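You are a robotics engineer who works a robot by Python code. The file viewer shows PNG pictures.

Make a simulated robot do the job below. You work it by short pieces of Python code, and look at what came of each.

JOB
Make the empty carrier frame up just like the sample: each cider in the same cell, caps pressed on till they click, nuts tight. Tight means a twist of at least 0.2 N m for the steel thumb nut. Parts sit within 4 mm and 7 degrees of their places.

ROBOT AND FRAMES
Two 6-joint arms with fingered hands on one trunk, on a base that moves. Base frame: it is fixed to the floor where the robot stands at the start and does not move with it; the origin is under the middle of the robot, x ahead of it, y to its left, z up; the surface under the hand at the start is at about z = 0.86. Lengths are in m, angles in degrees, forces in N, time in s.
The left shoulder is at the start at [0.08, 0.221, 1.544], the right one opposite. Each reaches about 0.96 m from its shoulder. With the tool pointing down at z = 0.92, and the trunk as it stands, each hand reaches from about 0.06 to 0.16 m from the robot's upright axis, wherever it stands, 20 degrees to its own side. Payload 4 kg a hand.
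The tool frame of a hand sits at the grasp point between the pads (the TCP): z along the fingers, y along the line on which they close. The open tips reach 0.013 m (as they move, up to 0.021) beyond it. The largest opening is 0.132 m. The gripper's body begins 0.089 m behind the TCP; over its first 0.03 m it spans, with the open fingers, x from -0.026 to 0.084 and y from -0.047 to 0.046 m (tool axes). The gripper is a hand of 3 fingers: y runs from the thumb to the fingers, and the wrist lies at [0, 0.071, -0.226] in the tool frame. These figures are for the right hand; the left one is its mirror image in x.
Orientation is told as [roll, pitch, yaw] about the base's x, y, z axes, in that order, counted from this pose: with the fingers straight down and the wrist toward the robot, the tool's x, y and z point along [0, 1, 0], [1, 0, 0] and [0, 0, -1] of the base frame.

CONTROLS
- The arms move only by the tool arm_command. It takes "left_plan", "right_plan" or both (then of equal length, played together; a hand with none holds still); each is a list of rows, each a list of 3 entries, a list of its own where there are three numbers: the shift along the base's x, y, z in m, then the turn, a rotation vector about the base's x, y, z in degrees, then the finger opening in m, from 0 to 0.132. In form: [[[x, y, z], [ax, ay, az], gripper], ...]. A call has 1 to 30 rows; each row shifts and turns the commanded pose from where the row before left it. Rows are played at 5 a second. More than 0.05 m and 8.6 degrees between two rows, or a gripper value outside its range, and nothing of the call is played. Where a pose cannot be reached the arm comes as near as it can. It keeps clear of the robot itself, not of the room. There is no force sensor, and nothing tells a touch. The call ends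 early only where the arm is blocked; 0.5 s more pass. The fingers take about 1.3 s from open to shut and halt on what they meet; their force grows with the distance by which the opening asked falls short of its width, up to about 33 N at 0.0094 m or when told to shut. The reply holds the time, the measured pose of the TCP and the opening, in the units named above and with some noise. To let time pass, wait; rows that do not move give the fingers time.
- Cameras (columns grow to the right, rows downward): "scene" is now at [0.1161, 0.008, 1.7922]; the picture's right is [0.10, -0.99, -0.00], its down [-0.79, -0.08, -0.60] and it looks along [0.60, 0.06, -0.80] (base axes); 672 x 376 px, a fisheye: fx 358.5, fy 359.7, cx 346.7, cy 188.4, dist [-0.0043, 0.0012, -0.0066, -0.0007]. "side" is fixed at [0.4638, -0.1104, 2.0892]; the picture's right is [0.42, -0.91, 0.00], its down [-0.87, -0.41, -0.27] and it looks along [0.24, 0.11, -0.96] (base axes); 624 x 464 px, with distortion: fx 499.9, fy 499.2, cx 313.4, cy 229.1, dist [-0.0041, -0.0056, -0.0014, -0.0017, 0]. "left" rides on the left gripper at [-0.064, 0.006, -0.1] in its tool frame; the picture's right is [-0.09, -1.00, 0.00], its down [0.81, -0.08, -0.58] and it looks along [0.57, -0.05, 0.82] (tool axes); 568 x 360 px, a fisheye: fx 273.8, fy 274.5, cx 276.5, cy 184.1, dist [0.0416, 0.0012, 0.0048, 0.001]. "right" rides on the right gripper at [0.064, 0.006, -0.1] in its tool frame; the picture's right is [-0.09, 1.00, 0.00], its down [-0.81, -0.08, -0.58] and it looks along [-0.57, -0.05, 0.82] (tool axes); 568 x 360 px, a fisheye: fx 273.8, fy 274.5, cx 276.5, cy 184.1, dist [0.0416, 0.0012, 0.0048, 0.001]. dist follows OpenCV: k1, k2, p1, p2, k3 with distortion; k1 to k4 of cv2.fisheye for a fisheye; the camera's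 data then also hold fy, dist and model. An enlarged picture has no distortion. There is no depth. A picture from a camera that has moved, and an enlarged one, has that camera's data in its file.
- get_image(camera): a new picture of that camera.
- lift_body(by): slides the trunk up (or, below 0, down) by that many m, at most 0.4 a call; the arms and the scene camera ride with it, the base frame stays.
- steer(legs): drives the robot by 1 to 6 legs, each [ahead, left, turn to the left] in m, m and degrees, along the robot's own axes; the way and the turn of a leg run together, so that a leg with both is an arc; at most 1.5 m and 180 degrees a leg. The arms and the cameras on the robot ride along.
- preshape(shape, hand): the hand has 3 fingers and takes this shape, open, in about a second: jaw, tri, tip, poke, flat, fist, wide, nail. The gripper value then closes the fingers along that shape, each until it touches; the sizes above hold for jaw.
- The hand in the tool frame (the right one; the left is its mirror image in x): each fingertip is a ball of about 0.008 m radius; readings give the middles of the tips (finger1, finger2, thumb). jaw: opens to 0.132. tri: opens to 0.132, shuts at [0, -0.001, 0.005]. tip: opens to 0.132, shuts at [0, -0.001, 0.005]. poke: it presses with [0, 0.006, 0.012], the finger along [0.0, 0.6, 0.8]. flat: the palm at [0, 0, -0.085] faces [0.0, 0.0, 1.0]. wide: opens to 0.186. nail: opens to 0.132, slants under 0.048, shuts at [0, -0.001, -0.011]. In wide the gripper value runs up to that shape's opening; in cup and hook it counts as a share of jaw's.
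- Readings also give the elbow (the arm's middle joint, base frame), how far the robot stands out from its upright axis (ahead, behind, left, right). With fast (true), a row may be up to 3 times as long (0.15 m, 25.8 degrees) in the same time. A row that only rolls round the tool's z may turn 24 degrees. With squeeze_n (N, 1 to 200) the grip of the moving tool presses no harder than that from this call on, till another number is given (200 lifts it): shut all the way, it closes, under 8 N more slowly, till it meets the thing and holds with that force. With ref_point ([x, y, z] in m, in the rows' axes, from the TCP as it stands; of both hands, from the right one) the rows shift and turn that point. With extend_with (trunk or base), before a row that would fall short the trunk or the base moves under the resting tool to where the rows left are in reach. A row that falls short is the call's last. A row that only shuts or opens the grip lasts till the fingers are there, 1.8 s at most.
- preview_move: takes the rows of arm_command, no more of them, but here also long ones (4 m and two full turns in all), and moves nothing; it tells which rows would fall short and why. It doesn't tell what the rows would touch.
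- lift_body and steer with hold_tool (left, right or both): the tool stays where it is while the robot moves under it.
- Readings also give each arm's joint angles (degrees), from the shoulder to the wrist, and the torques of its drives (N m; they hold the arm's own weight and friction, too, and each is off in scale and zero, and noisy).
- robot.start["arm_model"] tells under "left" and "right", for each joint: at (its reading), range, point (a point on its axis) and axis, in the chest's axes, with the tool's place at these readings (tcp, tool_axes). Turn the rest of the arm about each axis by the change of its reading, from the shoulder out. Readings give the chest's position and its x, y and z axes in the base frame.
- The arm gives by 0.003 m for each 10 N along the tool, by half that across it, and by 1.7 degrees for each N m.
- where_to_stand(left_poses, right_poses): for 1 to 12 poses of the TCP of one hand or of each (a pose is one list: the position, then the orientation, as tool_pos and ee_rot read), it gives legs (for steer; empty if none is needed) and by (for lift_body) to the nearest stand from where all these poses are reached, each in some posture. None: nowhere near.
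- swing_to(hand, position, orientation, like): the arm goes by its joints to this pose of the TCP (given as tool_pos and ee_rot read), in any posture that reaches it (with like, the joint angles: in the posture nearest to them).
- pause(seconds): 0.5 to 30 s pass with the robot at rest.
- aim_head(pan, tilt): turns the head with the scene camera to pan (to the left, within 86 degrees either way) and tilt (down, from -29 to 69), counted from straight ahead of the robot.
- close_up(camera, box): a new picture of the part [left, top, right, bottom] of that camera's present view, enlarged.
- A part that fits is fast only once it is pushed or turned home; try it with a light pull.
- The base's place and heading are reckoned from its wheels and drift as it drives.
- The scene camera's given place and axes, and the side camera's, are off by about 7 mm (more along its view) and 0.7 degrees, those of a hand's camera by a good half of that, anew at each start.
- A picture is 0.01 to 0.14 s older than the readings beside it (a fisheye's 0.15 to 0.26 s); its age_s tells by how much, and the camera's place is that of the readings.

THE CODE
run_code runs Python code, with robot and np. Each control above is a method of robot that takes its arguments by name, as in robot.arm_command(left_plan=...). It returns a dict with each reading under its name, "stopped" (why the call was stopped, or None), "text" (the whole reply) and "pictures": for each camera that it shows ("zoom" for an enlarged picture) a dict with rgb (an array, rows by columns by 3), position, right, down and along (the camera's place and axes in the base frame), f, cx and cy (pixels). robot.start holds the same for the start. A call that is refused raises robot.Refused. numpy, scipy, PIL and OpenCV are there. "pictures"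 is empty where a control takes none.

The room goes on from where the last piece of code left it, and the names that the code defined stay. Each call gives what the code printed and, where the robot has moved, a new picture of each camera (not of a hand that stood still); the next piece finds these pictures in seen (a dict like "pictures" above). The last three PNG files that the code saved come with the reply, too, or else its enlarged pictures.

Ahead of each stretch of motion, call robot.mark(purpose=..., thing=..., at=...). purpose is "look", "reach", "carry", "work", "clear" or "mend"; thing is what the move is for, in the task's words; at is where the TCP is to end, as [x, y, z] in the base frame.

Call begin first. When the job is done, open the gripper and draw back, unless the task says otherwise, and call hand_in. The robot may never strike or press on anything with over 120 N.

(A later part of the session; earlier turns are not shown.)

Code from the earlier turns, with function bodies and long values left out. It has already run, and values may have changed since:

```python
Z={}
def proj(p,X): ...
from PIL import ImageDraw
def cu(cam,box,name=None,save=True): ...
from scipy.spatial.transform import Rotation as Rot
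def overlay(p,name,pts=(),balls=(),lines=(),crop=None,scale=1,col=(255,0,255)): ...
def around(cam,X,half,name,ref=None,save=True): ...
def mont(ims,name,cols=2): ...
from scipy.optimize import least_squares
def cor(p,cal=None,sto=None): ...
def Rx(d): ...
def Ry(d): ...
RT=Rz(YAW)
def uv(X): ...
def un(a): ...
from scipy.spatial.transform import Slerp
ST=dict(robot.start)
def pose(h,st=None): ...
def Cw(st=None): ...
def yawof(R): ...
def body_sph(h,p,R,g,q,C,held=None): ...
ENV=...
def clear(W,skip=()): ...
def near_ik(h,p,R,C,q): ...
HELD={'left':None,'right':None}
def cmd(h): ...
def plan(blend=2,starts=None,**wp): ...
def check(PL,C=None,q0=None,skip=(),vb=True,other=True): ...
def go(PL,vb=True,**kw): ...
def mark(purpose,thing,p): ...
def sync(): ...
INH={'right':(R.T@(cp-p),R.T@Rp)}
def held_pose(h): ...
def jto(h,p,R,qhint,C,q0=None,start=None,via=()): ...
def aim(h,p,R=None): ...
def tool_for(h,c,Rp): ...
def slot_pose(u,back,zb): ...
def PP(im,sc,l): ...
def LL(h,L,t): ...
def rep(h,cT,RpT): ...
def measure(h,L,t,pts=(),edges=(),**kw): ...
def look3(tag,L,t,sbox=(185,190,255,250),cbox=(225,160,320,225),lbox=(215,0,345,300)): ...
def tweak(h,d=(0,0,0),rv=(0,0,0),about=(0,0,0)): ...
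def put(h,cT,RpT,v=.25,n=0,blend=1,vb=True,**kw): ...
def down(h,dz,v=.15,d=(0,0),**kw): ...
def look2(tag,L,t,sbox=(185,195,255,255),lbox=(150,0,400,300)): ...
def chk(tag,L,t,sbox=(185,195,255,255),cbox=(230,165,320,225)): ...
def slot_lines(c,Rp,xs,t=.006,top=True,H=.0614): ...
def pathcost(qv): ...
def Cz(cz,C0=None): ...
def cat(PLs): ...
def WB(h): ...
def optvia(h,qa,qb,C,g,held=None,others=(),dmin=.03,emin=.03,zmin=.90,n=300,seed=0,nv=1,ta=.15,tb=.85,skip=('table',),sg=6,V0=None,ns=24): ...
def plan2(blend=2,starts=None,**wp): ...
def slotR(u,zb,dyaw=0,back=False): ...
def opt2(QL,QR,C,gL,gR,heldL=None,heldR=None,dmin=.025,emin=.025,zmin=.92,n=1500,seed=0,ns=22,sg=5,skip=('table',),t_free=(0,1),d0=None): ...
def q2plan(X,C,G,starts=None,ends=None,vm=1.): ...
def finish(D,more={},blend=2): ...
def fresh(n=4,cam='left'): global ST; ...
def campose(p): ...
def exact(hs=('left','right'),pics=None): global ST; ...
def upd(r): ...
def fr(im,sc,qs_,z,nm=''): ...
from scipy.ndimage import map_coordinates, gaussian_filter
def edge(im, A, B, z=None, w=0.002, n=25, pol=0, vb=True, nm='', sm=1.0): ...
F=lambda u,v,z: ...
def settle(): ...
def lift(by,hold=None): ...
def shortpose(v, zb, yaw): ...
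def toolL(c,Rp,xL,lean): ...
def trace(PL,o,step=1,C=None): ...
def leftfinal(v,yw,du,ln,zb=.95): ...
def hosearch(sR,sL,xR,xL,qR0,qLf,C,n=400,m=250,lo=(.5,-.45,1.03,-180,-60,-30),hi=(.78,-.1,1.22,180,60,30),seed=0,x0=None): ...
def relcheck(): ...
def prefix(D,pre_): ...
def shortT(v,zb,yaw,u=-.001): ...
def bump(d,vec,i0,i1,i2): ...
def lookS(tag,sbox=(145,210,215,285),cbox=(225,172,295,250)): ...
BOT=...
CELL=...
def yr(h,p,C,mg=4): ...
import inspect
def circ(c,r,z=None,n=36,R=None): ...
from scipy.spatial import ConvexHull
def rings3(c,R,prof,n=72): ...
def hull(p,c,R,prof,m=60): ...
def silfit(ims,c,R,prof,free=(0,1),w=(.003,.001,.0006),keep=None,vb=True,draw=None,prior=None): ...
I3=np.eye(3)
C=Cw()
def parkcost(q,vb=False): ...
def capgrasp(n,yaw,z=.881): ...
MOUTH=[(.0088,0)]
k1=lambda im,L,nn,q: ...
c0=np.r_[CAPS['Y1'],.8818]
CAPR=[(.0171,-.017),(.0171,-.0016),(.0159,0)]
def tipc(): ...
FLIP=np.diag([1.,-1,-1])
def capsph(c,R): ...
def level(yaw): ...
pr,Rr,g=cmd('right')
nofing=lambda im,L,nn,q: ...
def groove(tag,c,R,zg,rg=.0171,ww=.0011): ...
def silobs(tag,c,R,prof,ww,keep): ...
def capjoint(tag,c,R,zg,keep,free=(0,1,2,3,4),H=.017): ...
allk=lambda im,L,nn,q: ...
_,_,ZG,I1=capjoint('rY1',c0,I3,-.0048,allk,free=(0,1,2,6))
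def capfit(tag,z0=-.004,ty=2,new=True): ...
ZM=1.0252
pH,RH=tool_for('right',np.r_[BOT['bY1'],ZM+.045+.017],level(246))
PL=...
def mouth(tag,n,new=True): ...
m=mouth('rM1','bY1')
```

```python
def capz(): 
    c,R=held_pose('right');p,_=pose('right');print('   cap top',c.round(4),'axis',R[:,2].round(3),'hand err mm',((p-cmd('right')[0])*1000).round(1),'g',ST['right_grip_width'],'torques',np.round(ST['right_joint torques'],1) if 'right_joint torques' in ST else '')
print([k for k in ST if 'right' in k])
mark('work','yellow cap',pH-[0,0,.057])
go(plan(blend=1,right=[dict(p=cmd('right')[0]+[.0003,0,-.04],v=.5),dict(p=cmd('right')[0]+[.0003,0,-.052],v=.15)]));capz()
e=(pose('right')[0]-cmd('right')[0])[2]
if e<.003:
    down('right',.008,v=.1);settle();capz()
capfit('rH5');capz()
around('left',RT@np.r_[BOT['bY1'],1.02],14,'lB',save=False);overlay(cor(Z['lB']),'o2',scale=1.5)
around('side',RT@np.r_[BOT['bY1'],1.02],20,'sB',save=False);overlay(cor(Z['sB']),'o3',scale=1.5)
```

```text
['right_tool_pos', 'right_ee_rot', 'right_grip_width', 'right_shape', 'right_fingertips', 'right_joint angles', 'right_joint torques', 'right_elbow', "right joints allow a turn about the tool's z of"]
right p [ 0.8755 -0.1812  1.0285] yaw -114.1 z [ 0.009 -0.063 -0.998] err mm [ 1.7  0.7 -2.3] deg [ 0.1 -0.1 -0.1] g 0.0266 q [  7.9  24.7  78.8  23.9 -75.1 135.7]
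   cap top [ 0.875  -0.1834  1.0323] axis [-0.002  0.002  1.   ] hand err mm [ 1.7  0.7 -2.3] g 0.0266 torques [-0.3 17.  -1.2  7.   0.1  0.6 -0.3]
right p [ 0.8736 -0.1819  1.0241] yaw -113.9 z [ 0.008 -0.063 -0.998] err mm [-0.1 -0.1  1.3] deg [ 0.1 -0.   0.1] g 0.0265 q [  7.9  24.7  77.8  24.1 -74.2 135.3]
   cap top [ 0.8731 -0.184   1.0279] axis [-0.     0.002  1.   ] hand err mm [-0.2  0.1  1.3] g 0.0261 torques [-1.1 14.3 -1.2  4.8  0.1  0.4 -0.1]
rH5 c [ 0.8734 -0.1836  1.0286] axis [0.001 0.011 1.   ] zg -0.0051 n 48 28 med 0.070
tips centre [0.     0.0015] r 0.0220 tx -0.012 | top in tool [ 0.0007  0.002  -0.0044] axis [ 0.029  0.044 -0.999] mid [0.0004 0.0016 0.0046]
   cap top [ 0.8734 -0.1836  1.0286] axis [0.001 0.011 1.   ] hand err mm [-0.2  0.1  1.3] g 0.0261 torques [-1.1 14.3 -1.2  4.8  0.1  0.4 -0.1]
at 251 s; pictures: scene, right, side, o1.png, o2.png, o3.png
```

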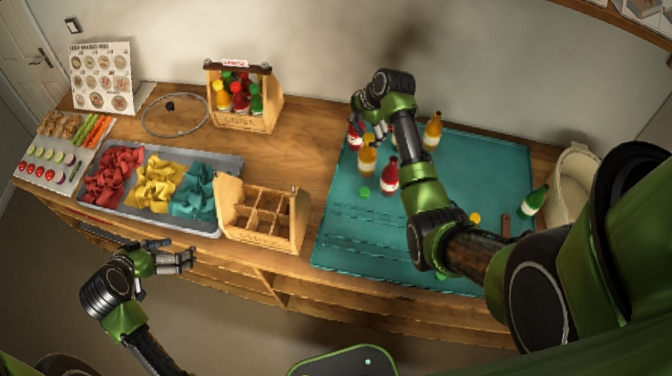

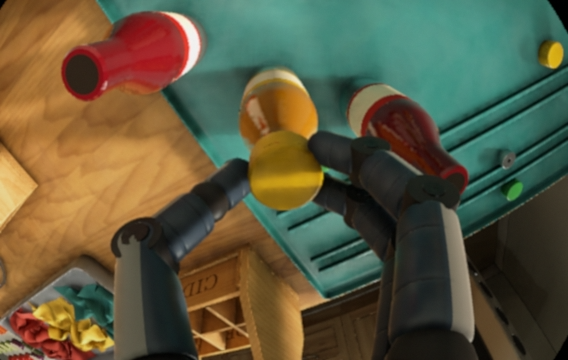

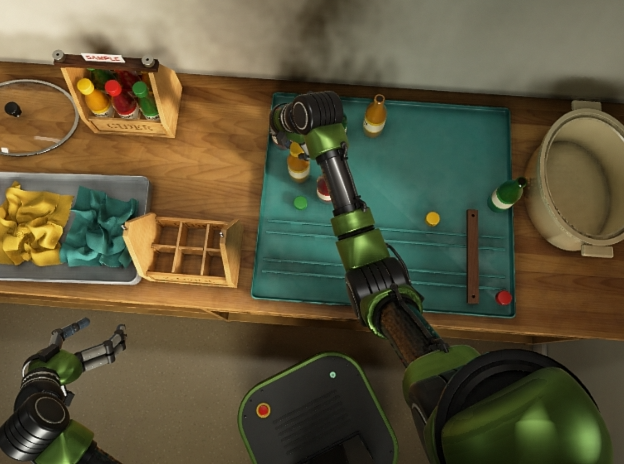

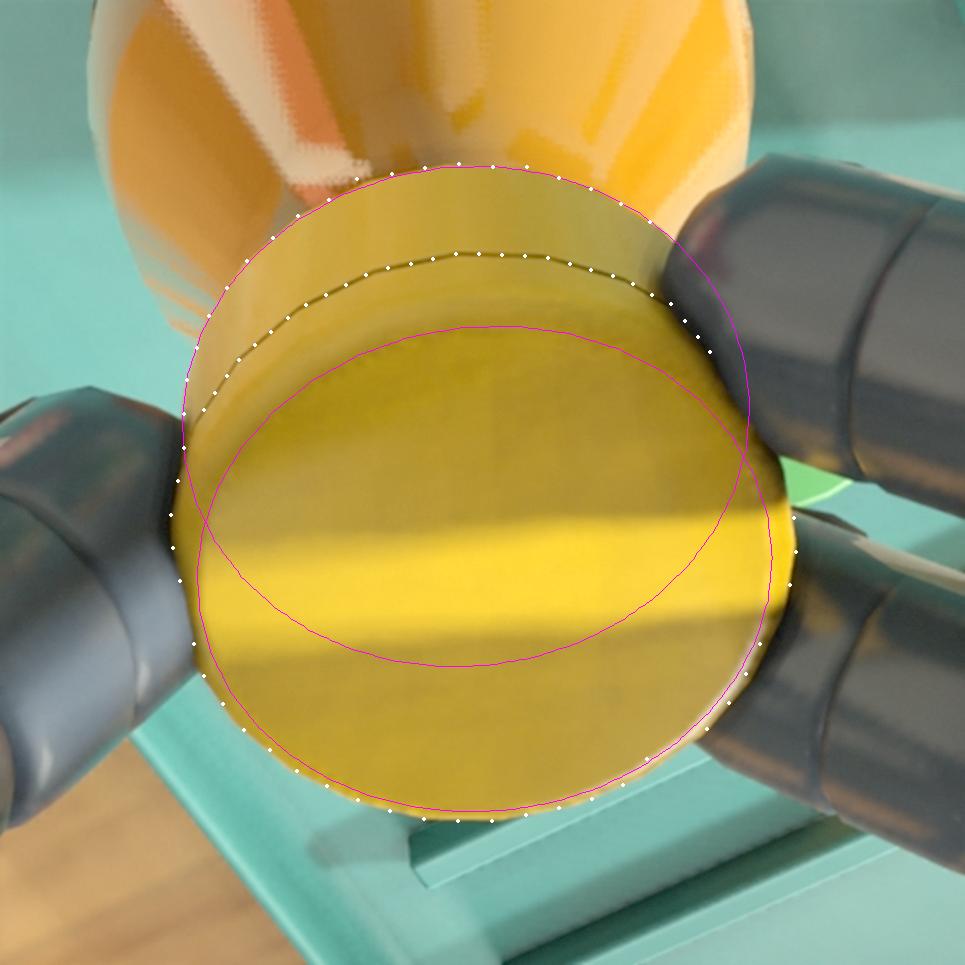

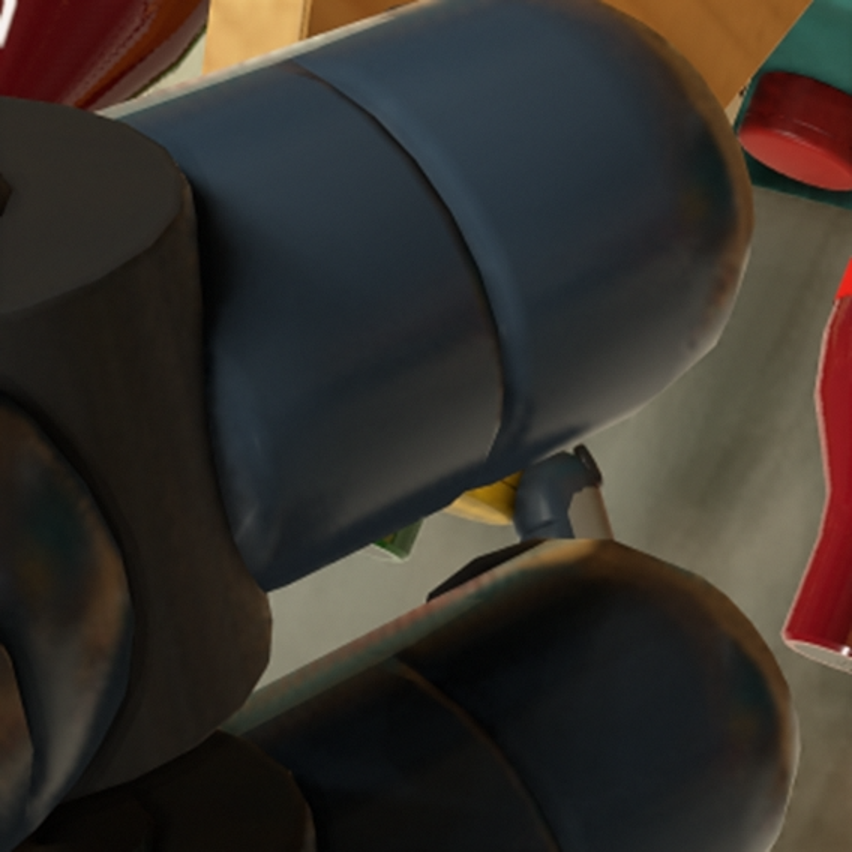

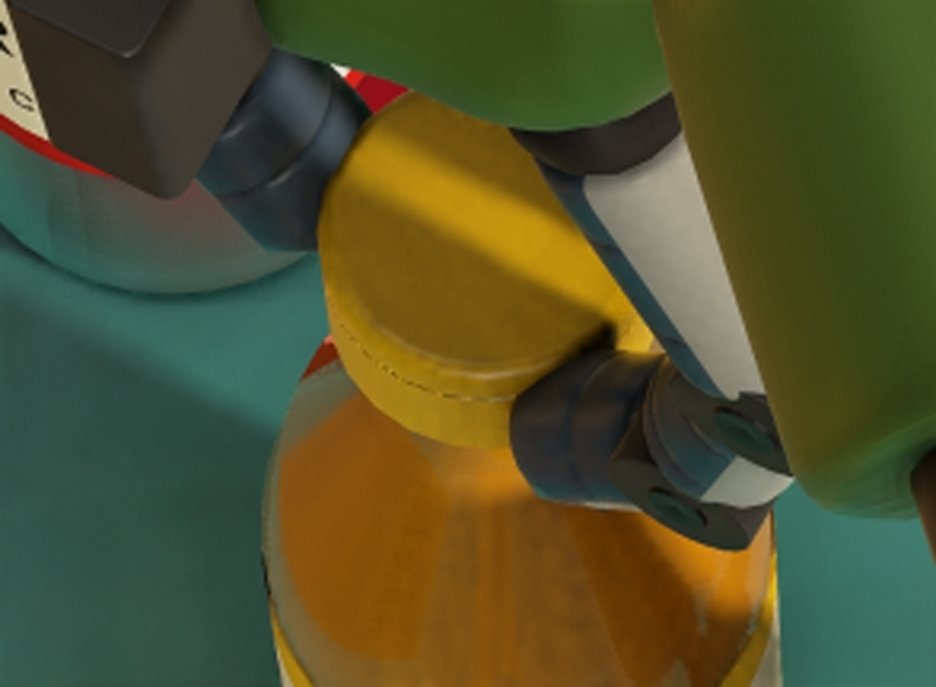

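```python
down('right',.009,v=.1,squeeze_n=33);capz();settle();capz();capfit('rH6');capz()
around('side',RT@np.r_[BOT['bY1'],1.02],20,'sB2',save=False);overlay(cor(Z['sB2']),'o3',scale=1.5)
```

```text
right p [ 0.8743 -0.1799  1.0235] yaw -114.0 z [ 0.014 -0.062 -0.998] err mm [0.6 2.  9.8] deg [ 0.1 -0.4  0. ] g 0.0276 q [  7.9  25.1  76.8  24.  -73.4 135. ]
   cap top [ 0.8741 -0.1817  1.0281] axis [-0.006  0.01   1.   ] hand err mm [0.6 2.  9.8] g 0.0276 torques [-1.5  8.2 -0.5  0.6 -0.2  0.6 -0.2]
   cap top [ 0.8726 -0.1809  1.0283] axis [-0.004  0.015  1.   ] hand err mm [-1.   2.7  9.9] g 0.0278 torques [-1.   8.3 -1.2  0.8 -0.1  0.4 -0.3]
rH6 c [ 0.8721 -0.182   1.0298] axis [0.    0.008 1.   ] zg -0.0051 n 47 28 med 0.063
tips centre [0.0003 0.0026] r 0.0219 tx -0.067 | top in tool [ 0.0007  0.0032 -0.0059] axis [ 0.035  0.049 -0.998] mid [0.0004 0.0028 0.0031]
   cap top [ 0.8721 -0.182   1.0298] axis [0.    0.008 1.   ] hand err mm [-1.   2.7  9.9] g 0.0278 torques [-1.   8.3 -1.2  0.8 -0.1  0.4 -0.3]
at 253 s; pictures: scene, side, o1.png, o3.png
```

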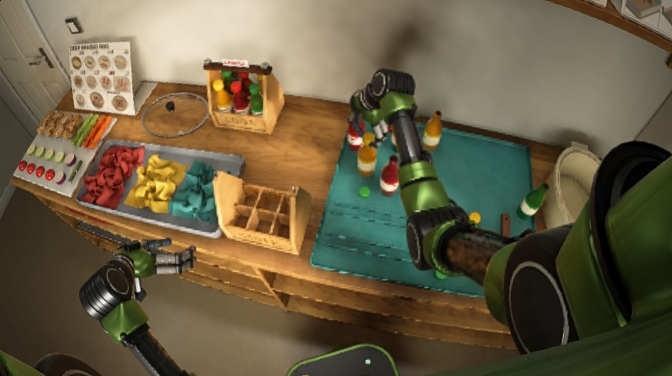

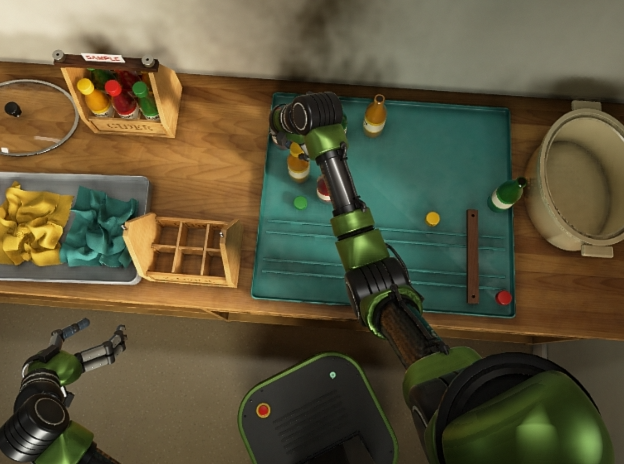

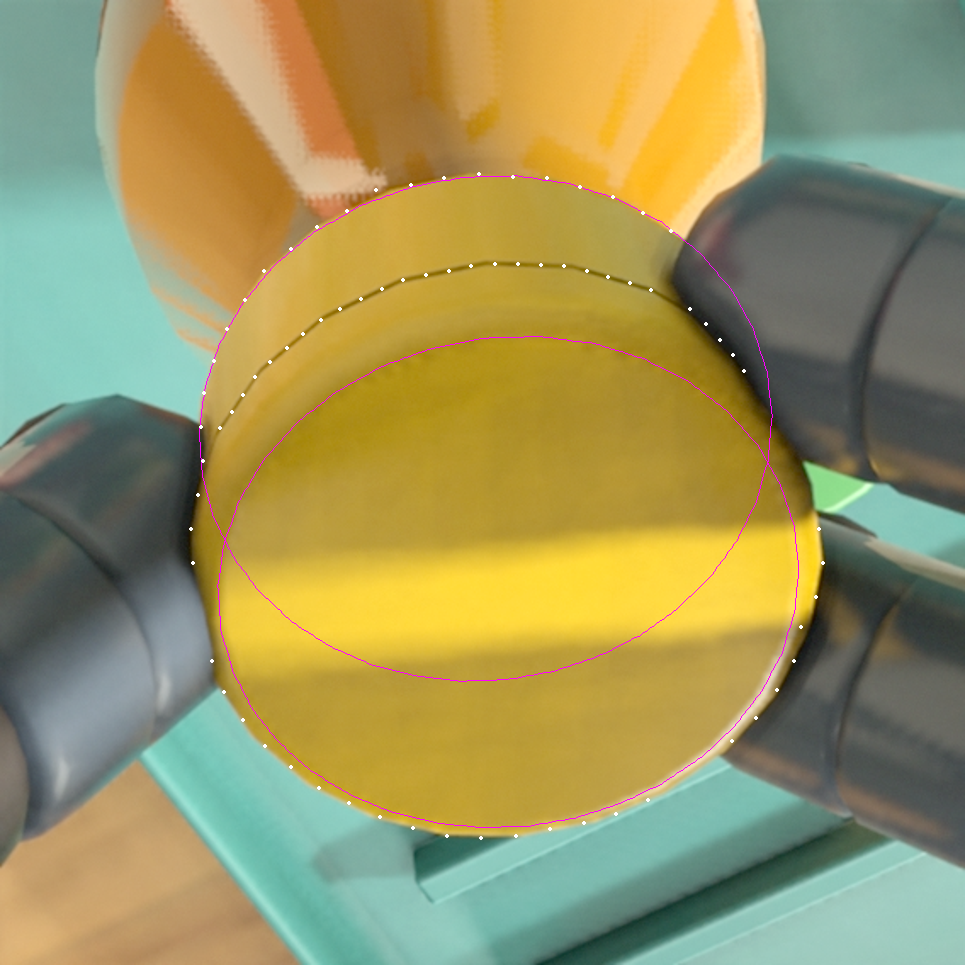

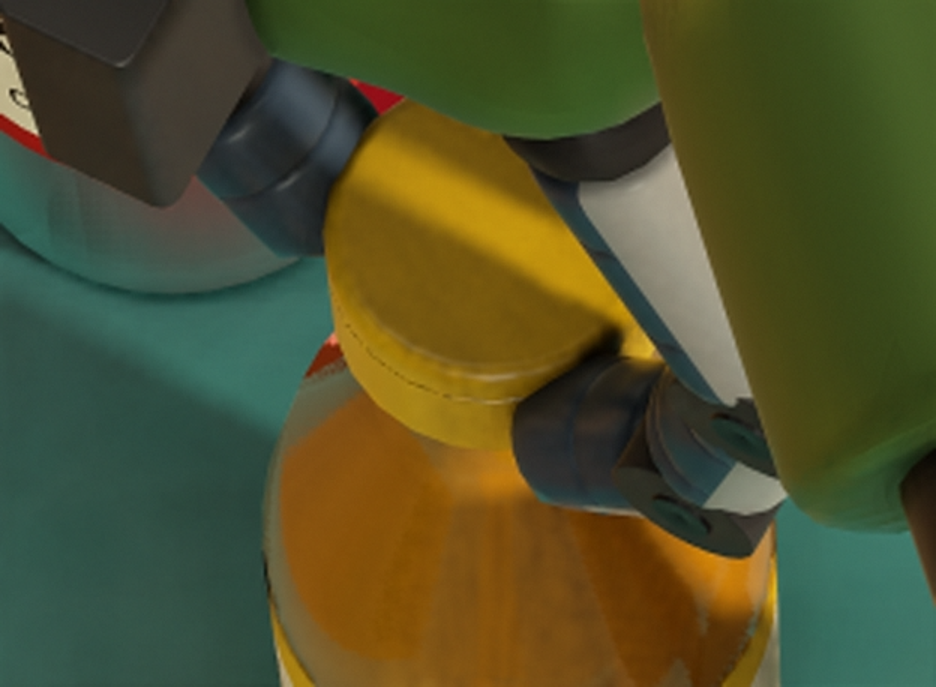

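```python
down('right',-.022,v=.15);settle();capz()
cu('right',[228,55,342,169],'rP',False);overlay(cor(Z['rP']),'o1',lines=[circ(m,.02725,.865),circ(m,.02725,.95)],scale=1.5,col=(0,255,255))
around('side',RT@np.r_[BOT['bY1'],1.02],20,'sB3',save=False);overlay(cor(Z['sB3']),'o3',scale=1.5)
around('scene',RT@np.r_[BOT['bY1'],.95],30,'cB3',save=False);overlay(cor(Z['cB3']),'o2',lines=[circ(m,.02725,.865),circ(m,.02725,.95)],scale=1.3,col=(0,255,255))
```

```text
right p [ 0.8726 -0.1828  1.0326] yaw -114.0 z [ 0.008 -0.066 -0.998] err mm [-1.1 -0.9 -3.2] deg [-0.1  0.  -0. ] g 0.0273 q [  8.   24.8  79.3  23.9 -75.7 136. ]
   cap top [ 0.8715 -0.1857  1.0387] axis [0.005 0.007 1.   ] hand err mm [-1.5 -0.9 -3.2] g 0.0273 torques [-0.5 19.6 -1.3  8.4  0.5  0.7 -0.2]
at 255 s; pictures: scene, right, side, o1.png, o3.png, o2.png
```

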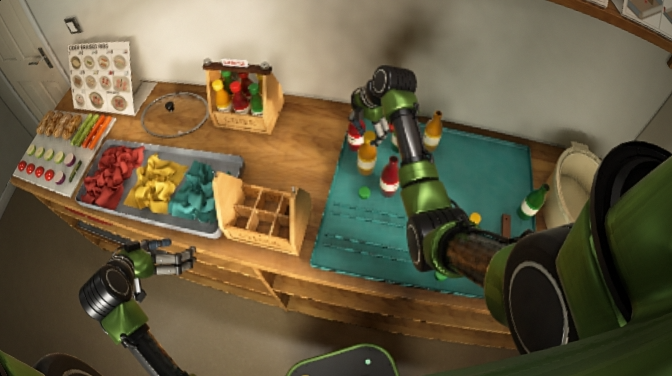

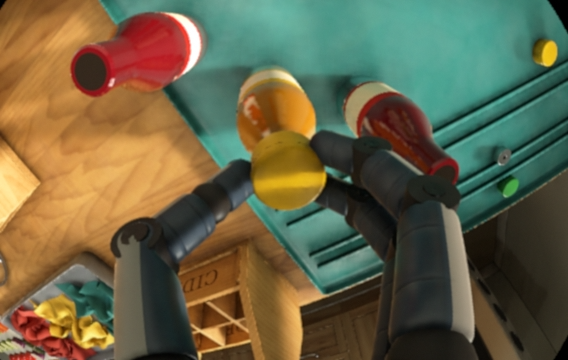

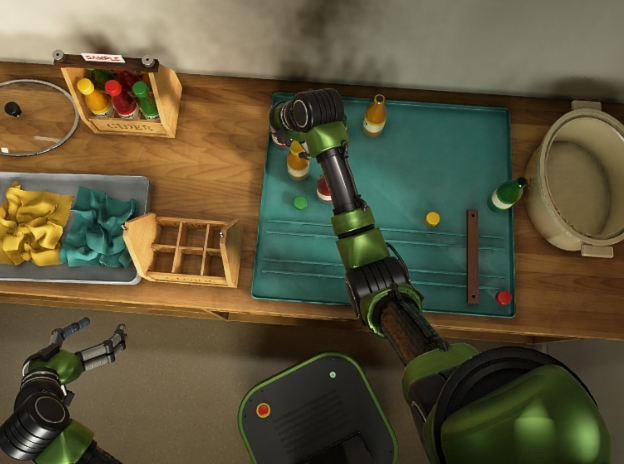

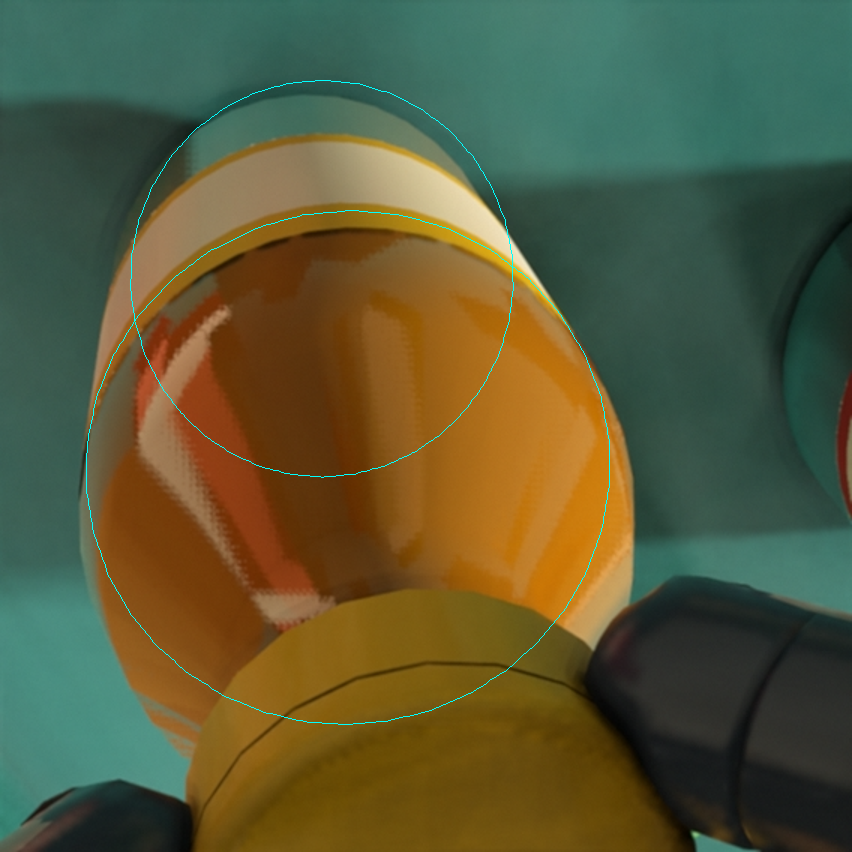

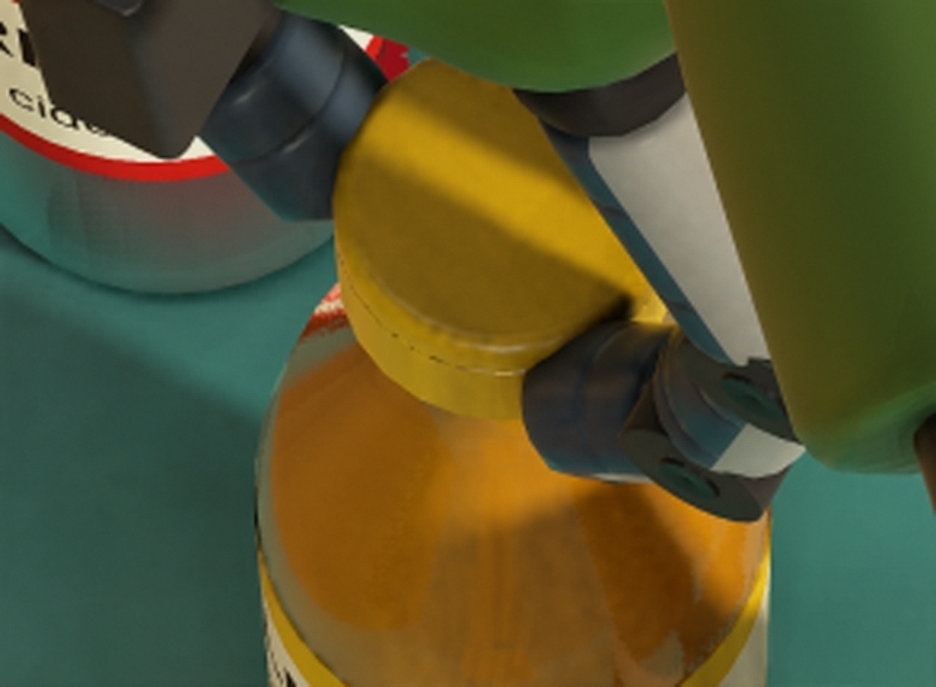

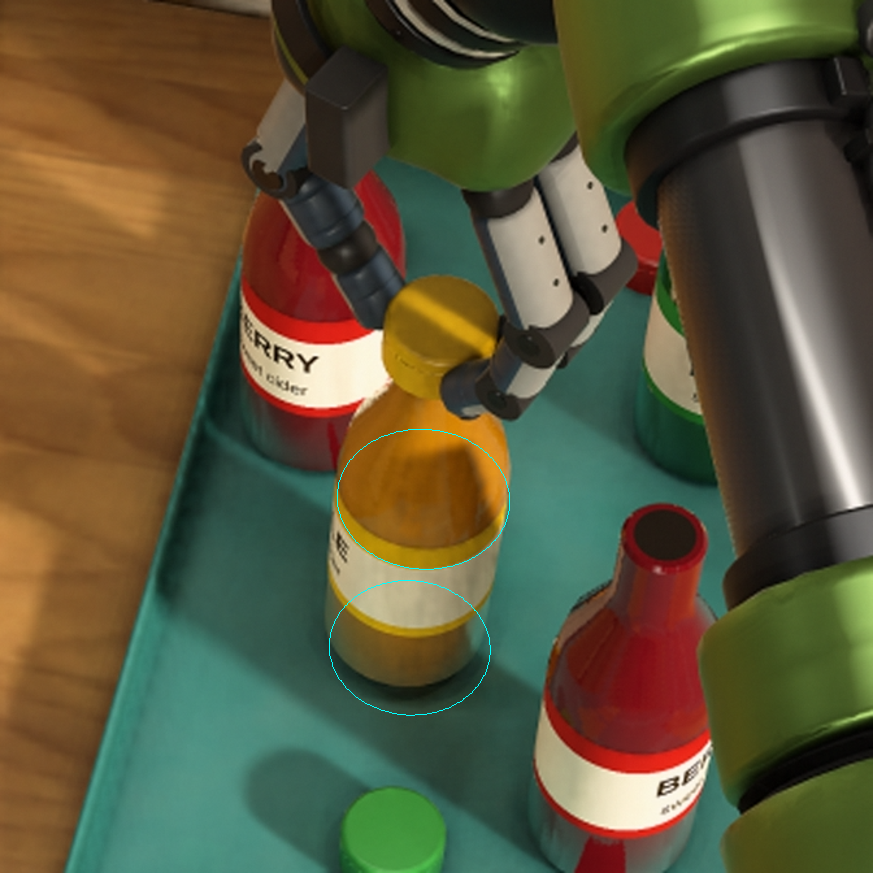

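```python
def ringobs(tag,c,R,r,z,pol,ww=.003,span=65,n=26):
    p=cor(Z[tag]);G=gaussian_filter(np.log(p['rgb'].astype(float).min(2)+15),1.0);o=uv(p['position']);d=R.T@(o-c-R[:,2]*z);a0=np.arctan2(d[1],d[0]);dh=np.hypot(d[0],d[1])
    span=min(span,np.degrees(np.arccos(min(r/dh,1)))*.85);k=p['f']/np.linalg.norm(d);out=[];pt=lambda a,dz=0:np.array([r*np.cos(a),r*np.sin(a),z+dz])
    for a in a0+np.radians(np.linspace(-span,span,n)):
        q0,q1,q2=proj(p,(np.array([pt(a),pt(a+.01),pt(a,.001)])@R.T+c)@RT.T);t=un(q1-q0);nn=np.array([t[1],-t[0]]);nn*=np.sign(nn@(q2-q0))
        if not(5<q0[0]<G.shape[1]-5 and 5<q0[1]<G.shape[0]-5): continue
        s=np.linspace(-ww,ww,61)*k;pr=0
        for dt in(-2,0,2):
            Q=q0+t*dt+np.outer(s,nn);f=lambda o_:map_coordinates(G,[Q[:,1]+o_*nn[1],Q[:,0]+o_*nn[0]],order=1,mode='nearest');pr=pr+pol*(f(1.5)-f(-1.5))
        i=pr.argmax()
        if pr[i]/3>.2 and 0<i<60: out.append((pt(a),q0+nn*s[i],nn))
    return out
def labfit(tags,c,R,LAB,free=(3,4),w=(.004,.002,.001),draw=None,vb=True):
    # c: top of the cap (or mouth); LAB=[r,ztop,zbot] of the white band, from c
    LAB=list(LAB);free=list(free);c=np.array(c,float)
    for ww in w:
        obs=[]
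        for t in tags:
            a=ringobs(t,c,R,LAB[0],LAB[1],-1,ww);b=ringobs(t,c,R,LAB[0],LAB[2],1,ww)
            if len(a+b)>3: obs.append((t,cor(Z[t]),*[np.array(x) for x in zip(*(a+b))],np.r_[np.zeros(len(a)),np.ones(len(b))]))
        def f(x):
            y=np.zeros(9);y[free]=x;Rr=R@Rot.from_rotvec(y[3:6]).as_matrix();r=[]
            for t,p,L,T,N,ib in obs:
                L2=L*[1+y[6]/LAB[0],1+y[6]/LAB[0],1]+np.outer(y[7]*(1-ib)+y[8]*ib,[0,0,1]);k=p['f']/np.linalg.norm(RT@(c-[0,0,.1])-p['position'])
                r.append(((proj(p,(L2@Rr.T+c+y[:3])@RT.T)-T)*N).sum(1)/k*1000)
            return np.r_[np.concatenate(r),x*.3]
        so=least_squares(f,np.zeros(len(free)),loss='cauchy',f_scale=.25);y=np.zeros(9);y[free]=so.x;c=c+y[:3];R=R@Rot.from_rotvec(y[3:6]).as_matrix();LAB=[LAB[0]+y[6],LAB[1]+y[7],LAB[2]+y[8]]
    if vb: print(tags,'top',c.round(4),'axis',R[:,2].round(4),'bottom',(c-R[:,2]*HB).round(4),'LAB',np.round(LAB,4),'n',[len(o[2]) for o in obs],'med %.2f'%np.median(np.abs(so.fun[:-len(free)])))
    if draw is not None:
        for t,p,L,T,N,ib in obs:
            I=overlay(p,None,lines=[circ(c+R[:,2]*z,LAB[0],R=R) for z in(LAB[1],LAB[2],-HB)],col=(0,255,255));d=ImageDraw.Draw(I)
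            for a,b in T: d.ellipse([a-1.2,b-1.2,a+1.2,b+1.2],fill=(255,0,255))
            draw.append(I)
    return c,R,LAB
HB=.1645;dr=[]
for n in('bG2','bY2'):
    around('side',RT@np.r_[BOT[n],.93],26,'sL'+n,save=False);around('scene',RT@np.r_[BOT[n],.93],20,'cL'+n,save=False)
    labfit(['sL'+n,'cL'+n],np.r_[BOT[n],.865+HB],I3,[.0275,-.088,-.126],free=(6,7,8),draw=dr)
cu('right',[315,60,425,170],'rLR',False)
labfit(['rLR'],np.r_[BOT['bR1'],.865+HB],I3,[.0275,-.088,-.126],free=(6,7,8),draw=dr)
mont(dr,'o1',3)
```

```text
['sLbG2', 'cLbG2'] top [ 0.832  -0.6978  1.0295] axis [0. 0. 1.] bottom [ 0.832  -0.6978  0.865 ] LAB [ 0.0288 -0.0876 -0.1217] n [47, 44] med 0.29
['sLbY2', 'cLbY2'] top [ 1.015  -0.3677  1.0295] axis [0. 0. 1.] bottom [ 1.015  -0.3677  0.865 ] LAB [ 0.0281 -0.0886 -0.1232] n [52, 46] med 0.18
['rLR'] top [ 0.8201 -0.2605  1.0295] axis [0. 0. 1.] bottom [ 0.8201 -0.2605  0.865 ] LAB [ 0.027  -0.0894 -0.1234] n [51] med 0.09
at 255 s; pictures: none, as the robot has not moved
```

```python
_,_,LAB=labfit(['rLR'],np.r_[BOT['bR1'],.865+HB],I3,[.0275,-.0892,-.1233],free=(7,8))
_,_,LABs=labfit(['sLbY2','cLbY2'],np.r_[BOT['bY2'],.865+HB],I3,[.0275,-.0892,-.1233],free=(7,8))
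def botsph(c,R):
    S=[(*(c+R@[.015*np.cos(a),.015*np.sin(a),z]),.0128) for a in np.arange(10)*np.pi/5 for z in(-HB+.011,-HB+.03)]
    S+=[(*(c+R[:,2]*z),r) for z,r in((-.125,.0278),(-.105,.0278),(-.085,.0278),(-.068,.026),(-.045,.018),(-.025,.014),(-.009,.018))]
    return np.array(S)
def botfit(tag,others=(),cap=True,setinh=True):
    if cap: capfit('r'+tag+'c')
    c,R=held_pose('right');dr=[]
    cu('right',[222,45,342,165],'r'+tag,False)
    c1,R1,_=labfit(['r'+tag],c,R,LAB,draw=dr,w=(.005,.002,.001))
    for cam in others:
        around(cam,RT@(c-R1[:,2]*.1),24,cam[:2]+tag,save=False);labfit([cam[:2]+tag],c,R1,LABs,draw=dr,free=(0,1))
    if setinh:
        p,Rt=pose('right');INH['right']=(Rt.T@(c1-p),Rt.T@R1);HELD['right']=botsph(*INH['right']);print('in tool',INH['right'][0].round(4),INH['right'][1][:,2].round(4))
    mont(dr,'o2',len(dr))
botfit('B1',('scene','side'))
```

```text
['rLR'] top [ 0.8201 -0.2605  1.0295] axis [0. 0. 1.] bottom [ 0.8201 -0.2605  0.865 ] LAB [ 0.0275 -0.0882 -0.1219] n [51] med 0.10
['sLbY2', 'cLbY2'] top [ 1.015  -0.3677  1.0295] axis [0. 0. 1.] bottom [ 1.015  -0.3677  0.865 ] LAB [ 0.0275 -0.0895 -0.1241] n [52, 50] med 0.33
rB1c c [ 0.8714 -0.186   1.0375] axis [-0.017 -0.017  1.   ] zg -0.0051 n 46 28 med 0.065
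tips centre [-0.0003  0.0024] r 0.0217 tx 0.004 | top in tool [ 0.0007  0.0035 -0.0047] axis [ 0.026  0.079 -0.997] mid [0.0005 0.0027 0.0042]
['rB1'] top [ 0.8714 -0.186   1.0375] axis [-0.0206 -0.0237  0.9995] bottom [ 0.8748 -0.1821  0.8731] LAB [ 0.0275 -0.0882 -0.1219] n [52] med 0.10
['scB1'] top [ 0.8732 -0.1848  1.0375] axis [-0.0206 -0.0237  0.9995] bottom [ 0.8766 -0.1809  0.8731] LAB [ 0.0275 -0.0895 -0.1241] n [52] med 0.16
['siB1'] top [ 0.8723 -0.1857  1.0375] axis [-0.0206 -0.0237  0.9995] bottom [ 0.8757 -0.1818  0.8731] LAB [ 0.0275 -0.0895 -0.1241] n [52] med 0.08
in tool [ 0.0007  0.0035 -0.0047] [ 0.0247  0.0869 -0.9959]
at 255 s; pictures: o1.png
```

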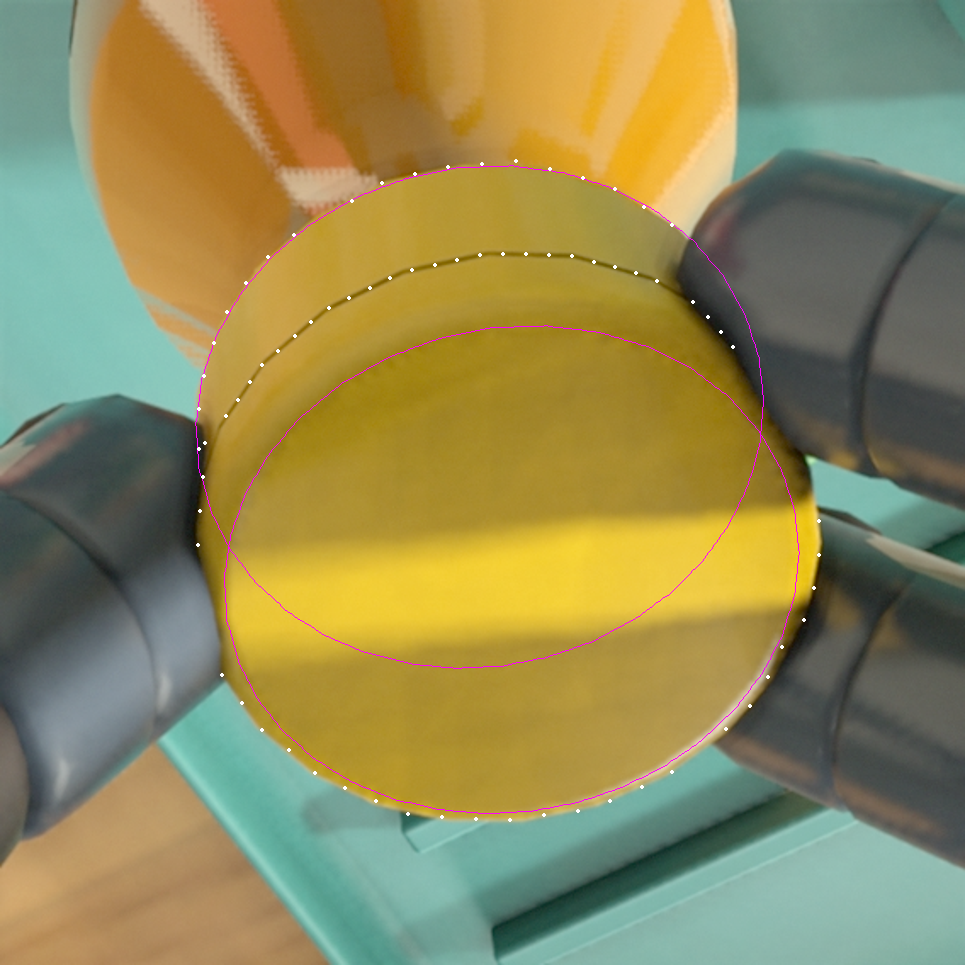

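```python
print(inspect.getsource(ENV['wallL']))
ENV.pop('bY1',None)
ZF=.8745
def cellpose(k,zb,yaw): return tool_for('right',np.r_[CELL[k],zb+HB],level(yaw))
def spline_path(pts,R0_,R1_,n=40,r0=0.,r1=1.):
    from scipy.interpolate import CubicSpline
    pts=np.array(pts,float);s=np.r_[0,np.cumsum(np.linalg.norm(np.diff(pts,axis=0),axis=1)**.75)];P=CubicSpline(s,pts,bc_type='natural')(np.linspace(0,s[-1],n+1))
    d=np.r_[0,np.cumsum(np.linalg.norm(np.diff(P,axis=0),axis=1))];t=np.clip((d/d[-1]-r0)/(r1-r0),0,1);Rs=Slerp([0,1],Rot.from_matrix([R0_,R1_]))(t).as_matrix()
    return list(zip(P[1:],Rs[1:]))
def trace1(PL,o,h='right',skip=('table',),C=None):
    for i,(p,R,g) in enumerate(PL[h]):
        W=body_sph(h,p,R,g,o[h]['qs'][2*i],C or Cw(),HELD[h]);c=clear(W,skip);print(i,p.round(3),'yaw %.0f'%(yawof(R)%360),'g %.3f'%g,'%.1f'%(c[0]*1000),c[1],c[2],'zmin %.3f'%(W[:,2]-W[:,3]).min())
pr,Rr,g=cmd('right');pH,RH=cellpose('FL',.951,335)
PL=plan(blend=3,right=[dict(path=spline_path([pr,[.855,-.15,1.075],[.79,-.03,1.115],[.70,.075,1.122],pH+[0,0,.003]],Rr,RH))])
o=check(PL,skip=('table',));trace1(PL,o)
pe,Re=cellpose('FL',ZF,335)
for g in(.027,.045,.05):
    W=body_sph('right',pe,Re,g,near_ik('right',pe,Re,C,o['right']['q']),C);print(g,clear(W,('table',)))
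```

```text
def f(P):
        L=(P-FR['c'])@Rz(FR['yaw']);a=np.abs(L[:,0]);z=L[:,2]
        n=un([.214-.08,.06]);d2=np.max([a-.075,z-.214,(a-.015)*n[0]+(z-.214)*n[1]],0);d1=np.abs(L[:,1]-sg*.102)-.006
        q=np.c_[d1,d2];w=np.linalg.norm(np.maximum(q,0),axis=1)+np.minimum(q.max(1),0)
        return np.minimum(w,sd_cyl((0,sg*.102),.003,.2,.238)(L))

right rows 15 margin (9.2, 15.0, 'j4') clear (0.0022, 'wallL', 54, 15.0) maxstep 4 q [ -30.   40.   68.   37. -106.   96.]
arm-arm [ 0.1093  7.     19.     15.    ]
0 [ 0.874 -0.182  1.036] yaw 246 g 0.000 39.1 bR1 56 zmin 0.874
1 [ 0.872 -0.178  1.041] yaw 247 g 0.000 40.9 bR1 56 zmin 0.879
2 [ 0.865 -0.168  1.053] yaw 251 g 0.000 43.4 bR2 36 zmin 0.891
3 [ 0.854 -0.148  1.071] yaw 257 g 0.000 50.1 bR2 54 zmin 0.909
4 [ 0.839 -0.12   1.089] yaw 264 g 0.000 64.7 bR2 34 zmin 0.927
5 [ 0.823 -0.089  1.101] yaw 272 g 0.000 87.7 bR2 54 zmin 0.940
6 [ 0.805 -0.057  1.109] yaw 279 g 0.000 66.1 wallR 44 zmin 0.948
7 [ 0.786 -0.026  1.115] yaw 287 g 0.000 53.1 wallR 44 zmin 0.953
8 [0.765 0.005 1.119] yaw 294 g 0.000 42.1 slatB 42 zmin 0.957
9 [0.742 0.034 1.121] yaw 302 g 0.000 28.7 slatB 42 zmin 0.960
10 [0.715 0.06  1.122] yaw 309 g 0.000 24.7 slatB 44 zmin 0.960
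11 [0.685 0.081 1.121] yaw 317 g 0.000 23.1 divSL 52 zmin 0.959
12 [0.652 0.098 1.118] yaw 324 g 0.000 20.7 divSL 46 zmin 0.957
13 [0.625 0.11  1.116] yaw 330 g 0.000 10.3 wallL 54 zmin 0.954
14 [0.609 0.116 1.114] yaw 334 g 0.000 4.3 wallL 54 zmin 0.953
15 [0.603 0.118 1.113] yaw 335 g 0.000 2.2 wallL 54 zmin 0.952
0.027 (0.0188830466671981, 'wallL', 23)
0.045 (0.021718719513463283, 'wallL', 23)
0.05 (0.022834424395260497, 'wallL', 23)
at 255 s; pictures: none, as the robot has not moved
```

```python
PL=plan(blend=3,right=[dict(path=spline_path([pr,[.855,-.15,1.075],[.79,-.03,1.115],[.70,.070,1.122],pH+[0,-.003,.003]],Rr,RH))])
mark('carry','apple cider',pe)
go(PL);settle()
botfit('B2',('scene',))
def cellrep(k):
    c,R=held_pose('right');b=c-R[:,2]*HB;print('bottom - cell mm',((b[:2]-CELL[k])*1000).round(1),'zb %.4f'%b[2],'tilt deg',np.degrees(R[:2,2]).round(2),'hand err',((pose('right')[0]-cmd('right')[0])*1000).round(1))
cellrep('FL')
def cellbox(k,z=.9364):
    u0,u1=(-.0644,-.004) if k[0]=='F' else(.002,.063);v0,v1={'L':(.036,.096),'M':(-.03,.03),'R':(-.096,-.036)}[k[1]]
    return [RT@F(a,b,z) for a,b in((u0,v0),(u1,v0),(u1,v1),(u0,v1),(u0,v0))]
def celllook(k,tag,cams=('left','side')):
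    c,R=held_pose('right');ims=[]
    for cam in cams:
        around(cam,RT@np.r_[CELL[k],.96],{'left':40,'side':30,'scene':26}[cam],cam[:2]+tag,save=False)
        ims.append(overlay(cor(Z[cam[:2]+tag]),None,lines=[cellbox(k)]+[circ(c+R[:,2]*z,.0273,R=R) for z in(-HB,LAB[2],LAB[1])],col=(0,255,255),scale=1.4))
    mont(ims,'o3',2)
celllook('FL','C1')
```

```text
right p [0.6024 0.114  1.113 ] yaw -25.2 z [ 0.091 -0.019 -0.996] err mm [-0.2 -0.6 -0.5] deg [-0.2 -0.1 -0.2] g 0.0273 q [ -30.    38.9   69.4   36.5 -106.1   96.5]
rB2c c [0.6054 0.1135 1.1183] axis [-0.005 -0.008  1.   ] zg -0.0051 n 48 27 med 0.056
tips centre [-0.0003  0.0024] r 0.0217 tx 0.004 | top in tool [ 0.0009  0.0035 -0.0051] axis [ 0.012  0.089 -0.996] mid [0.0008 0.0027 0.0039]
['rB2'] top [0.6054 0.1135 1.1183] axis [-0.004  -0.0057  1.    ] bottom [0.6061 0.1144 0.9538] LAB [ 0.0275 -0.0882 -0.1219] n [35] med 0.18
['scB2'] top [0.6073 0.114  1.1183] axis [-0.004  -0.0057  1.    ] bottom [0.6079 0.1149 0.9538] LAB [ 0.0275 -0.0895 -0.1241] n [52] med 0.06
in tool [ 0.0009  0.0035 -0.0051] [ 0.0147  0.089  -0.9959]
bottom - cell mm [ 0.5 -2.5] zb 0.9538 tilt deg [-0.23 -0.33] hand err [-0.2 -0.6 -0.6]
at 260 s; pictures: scene, right, side, o1.png, o2.png, o3.png
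```

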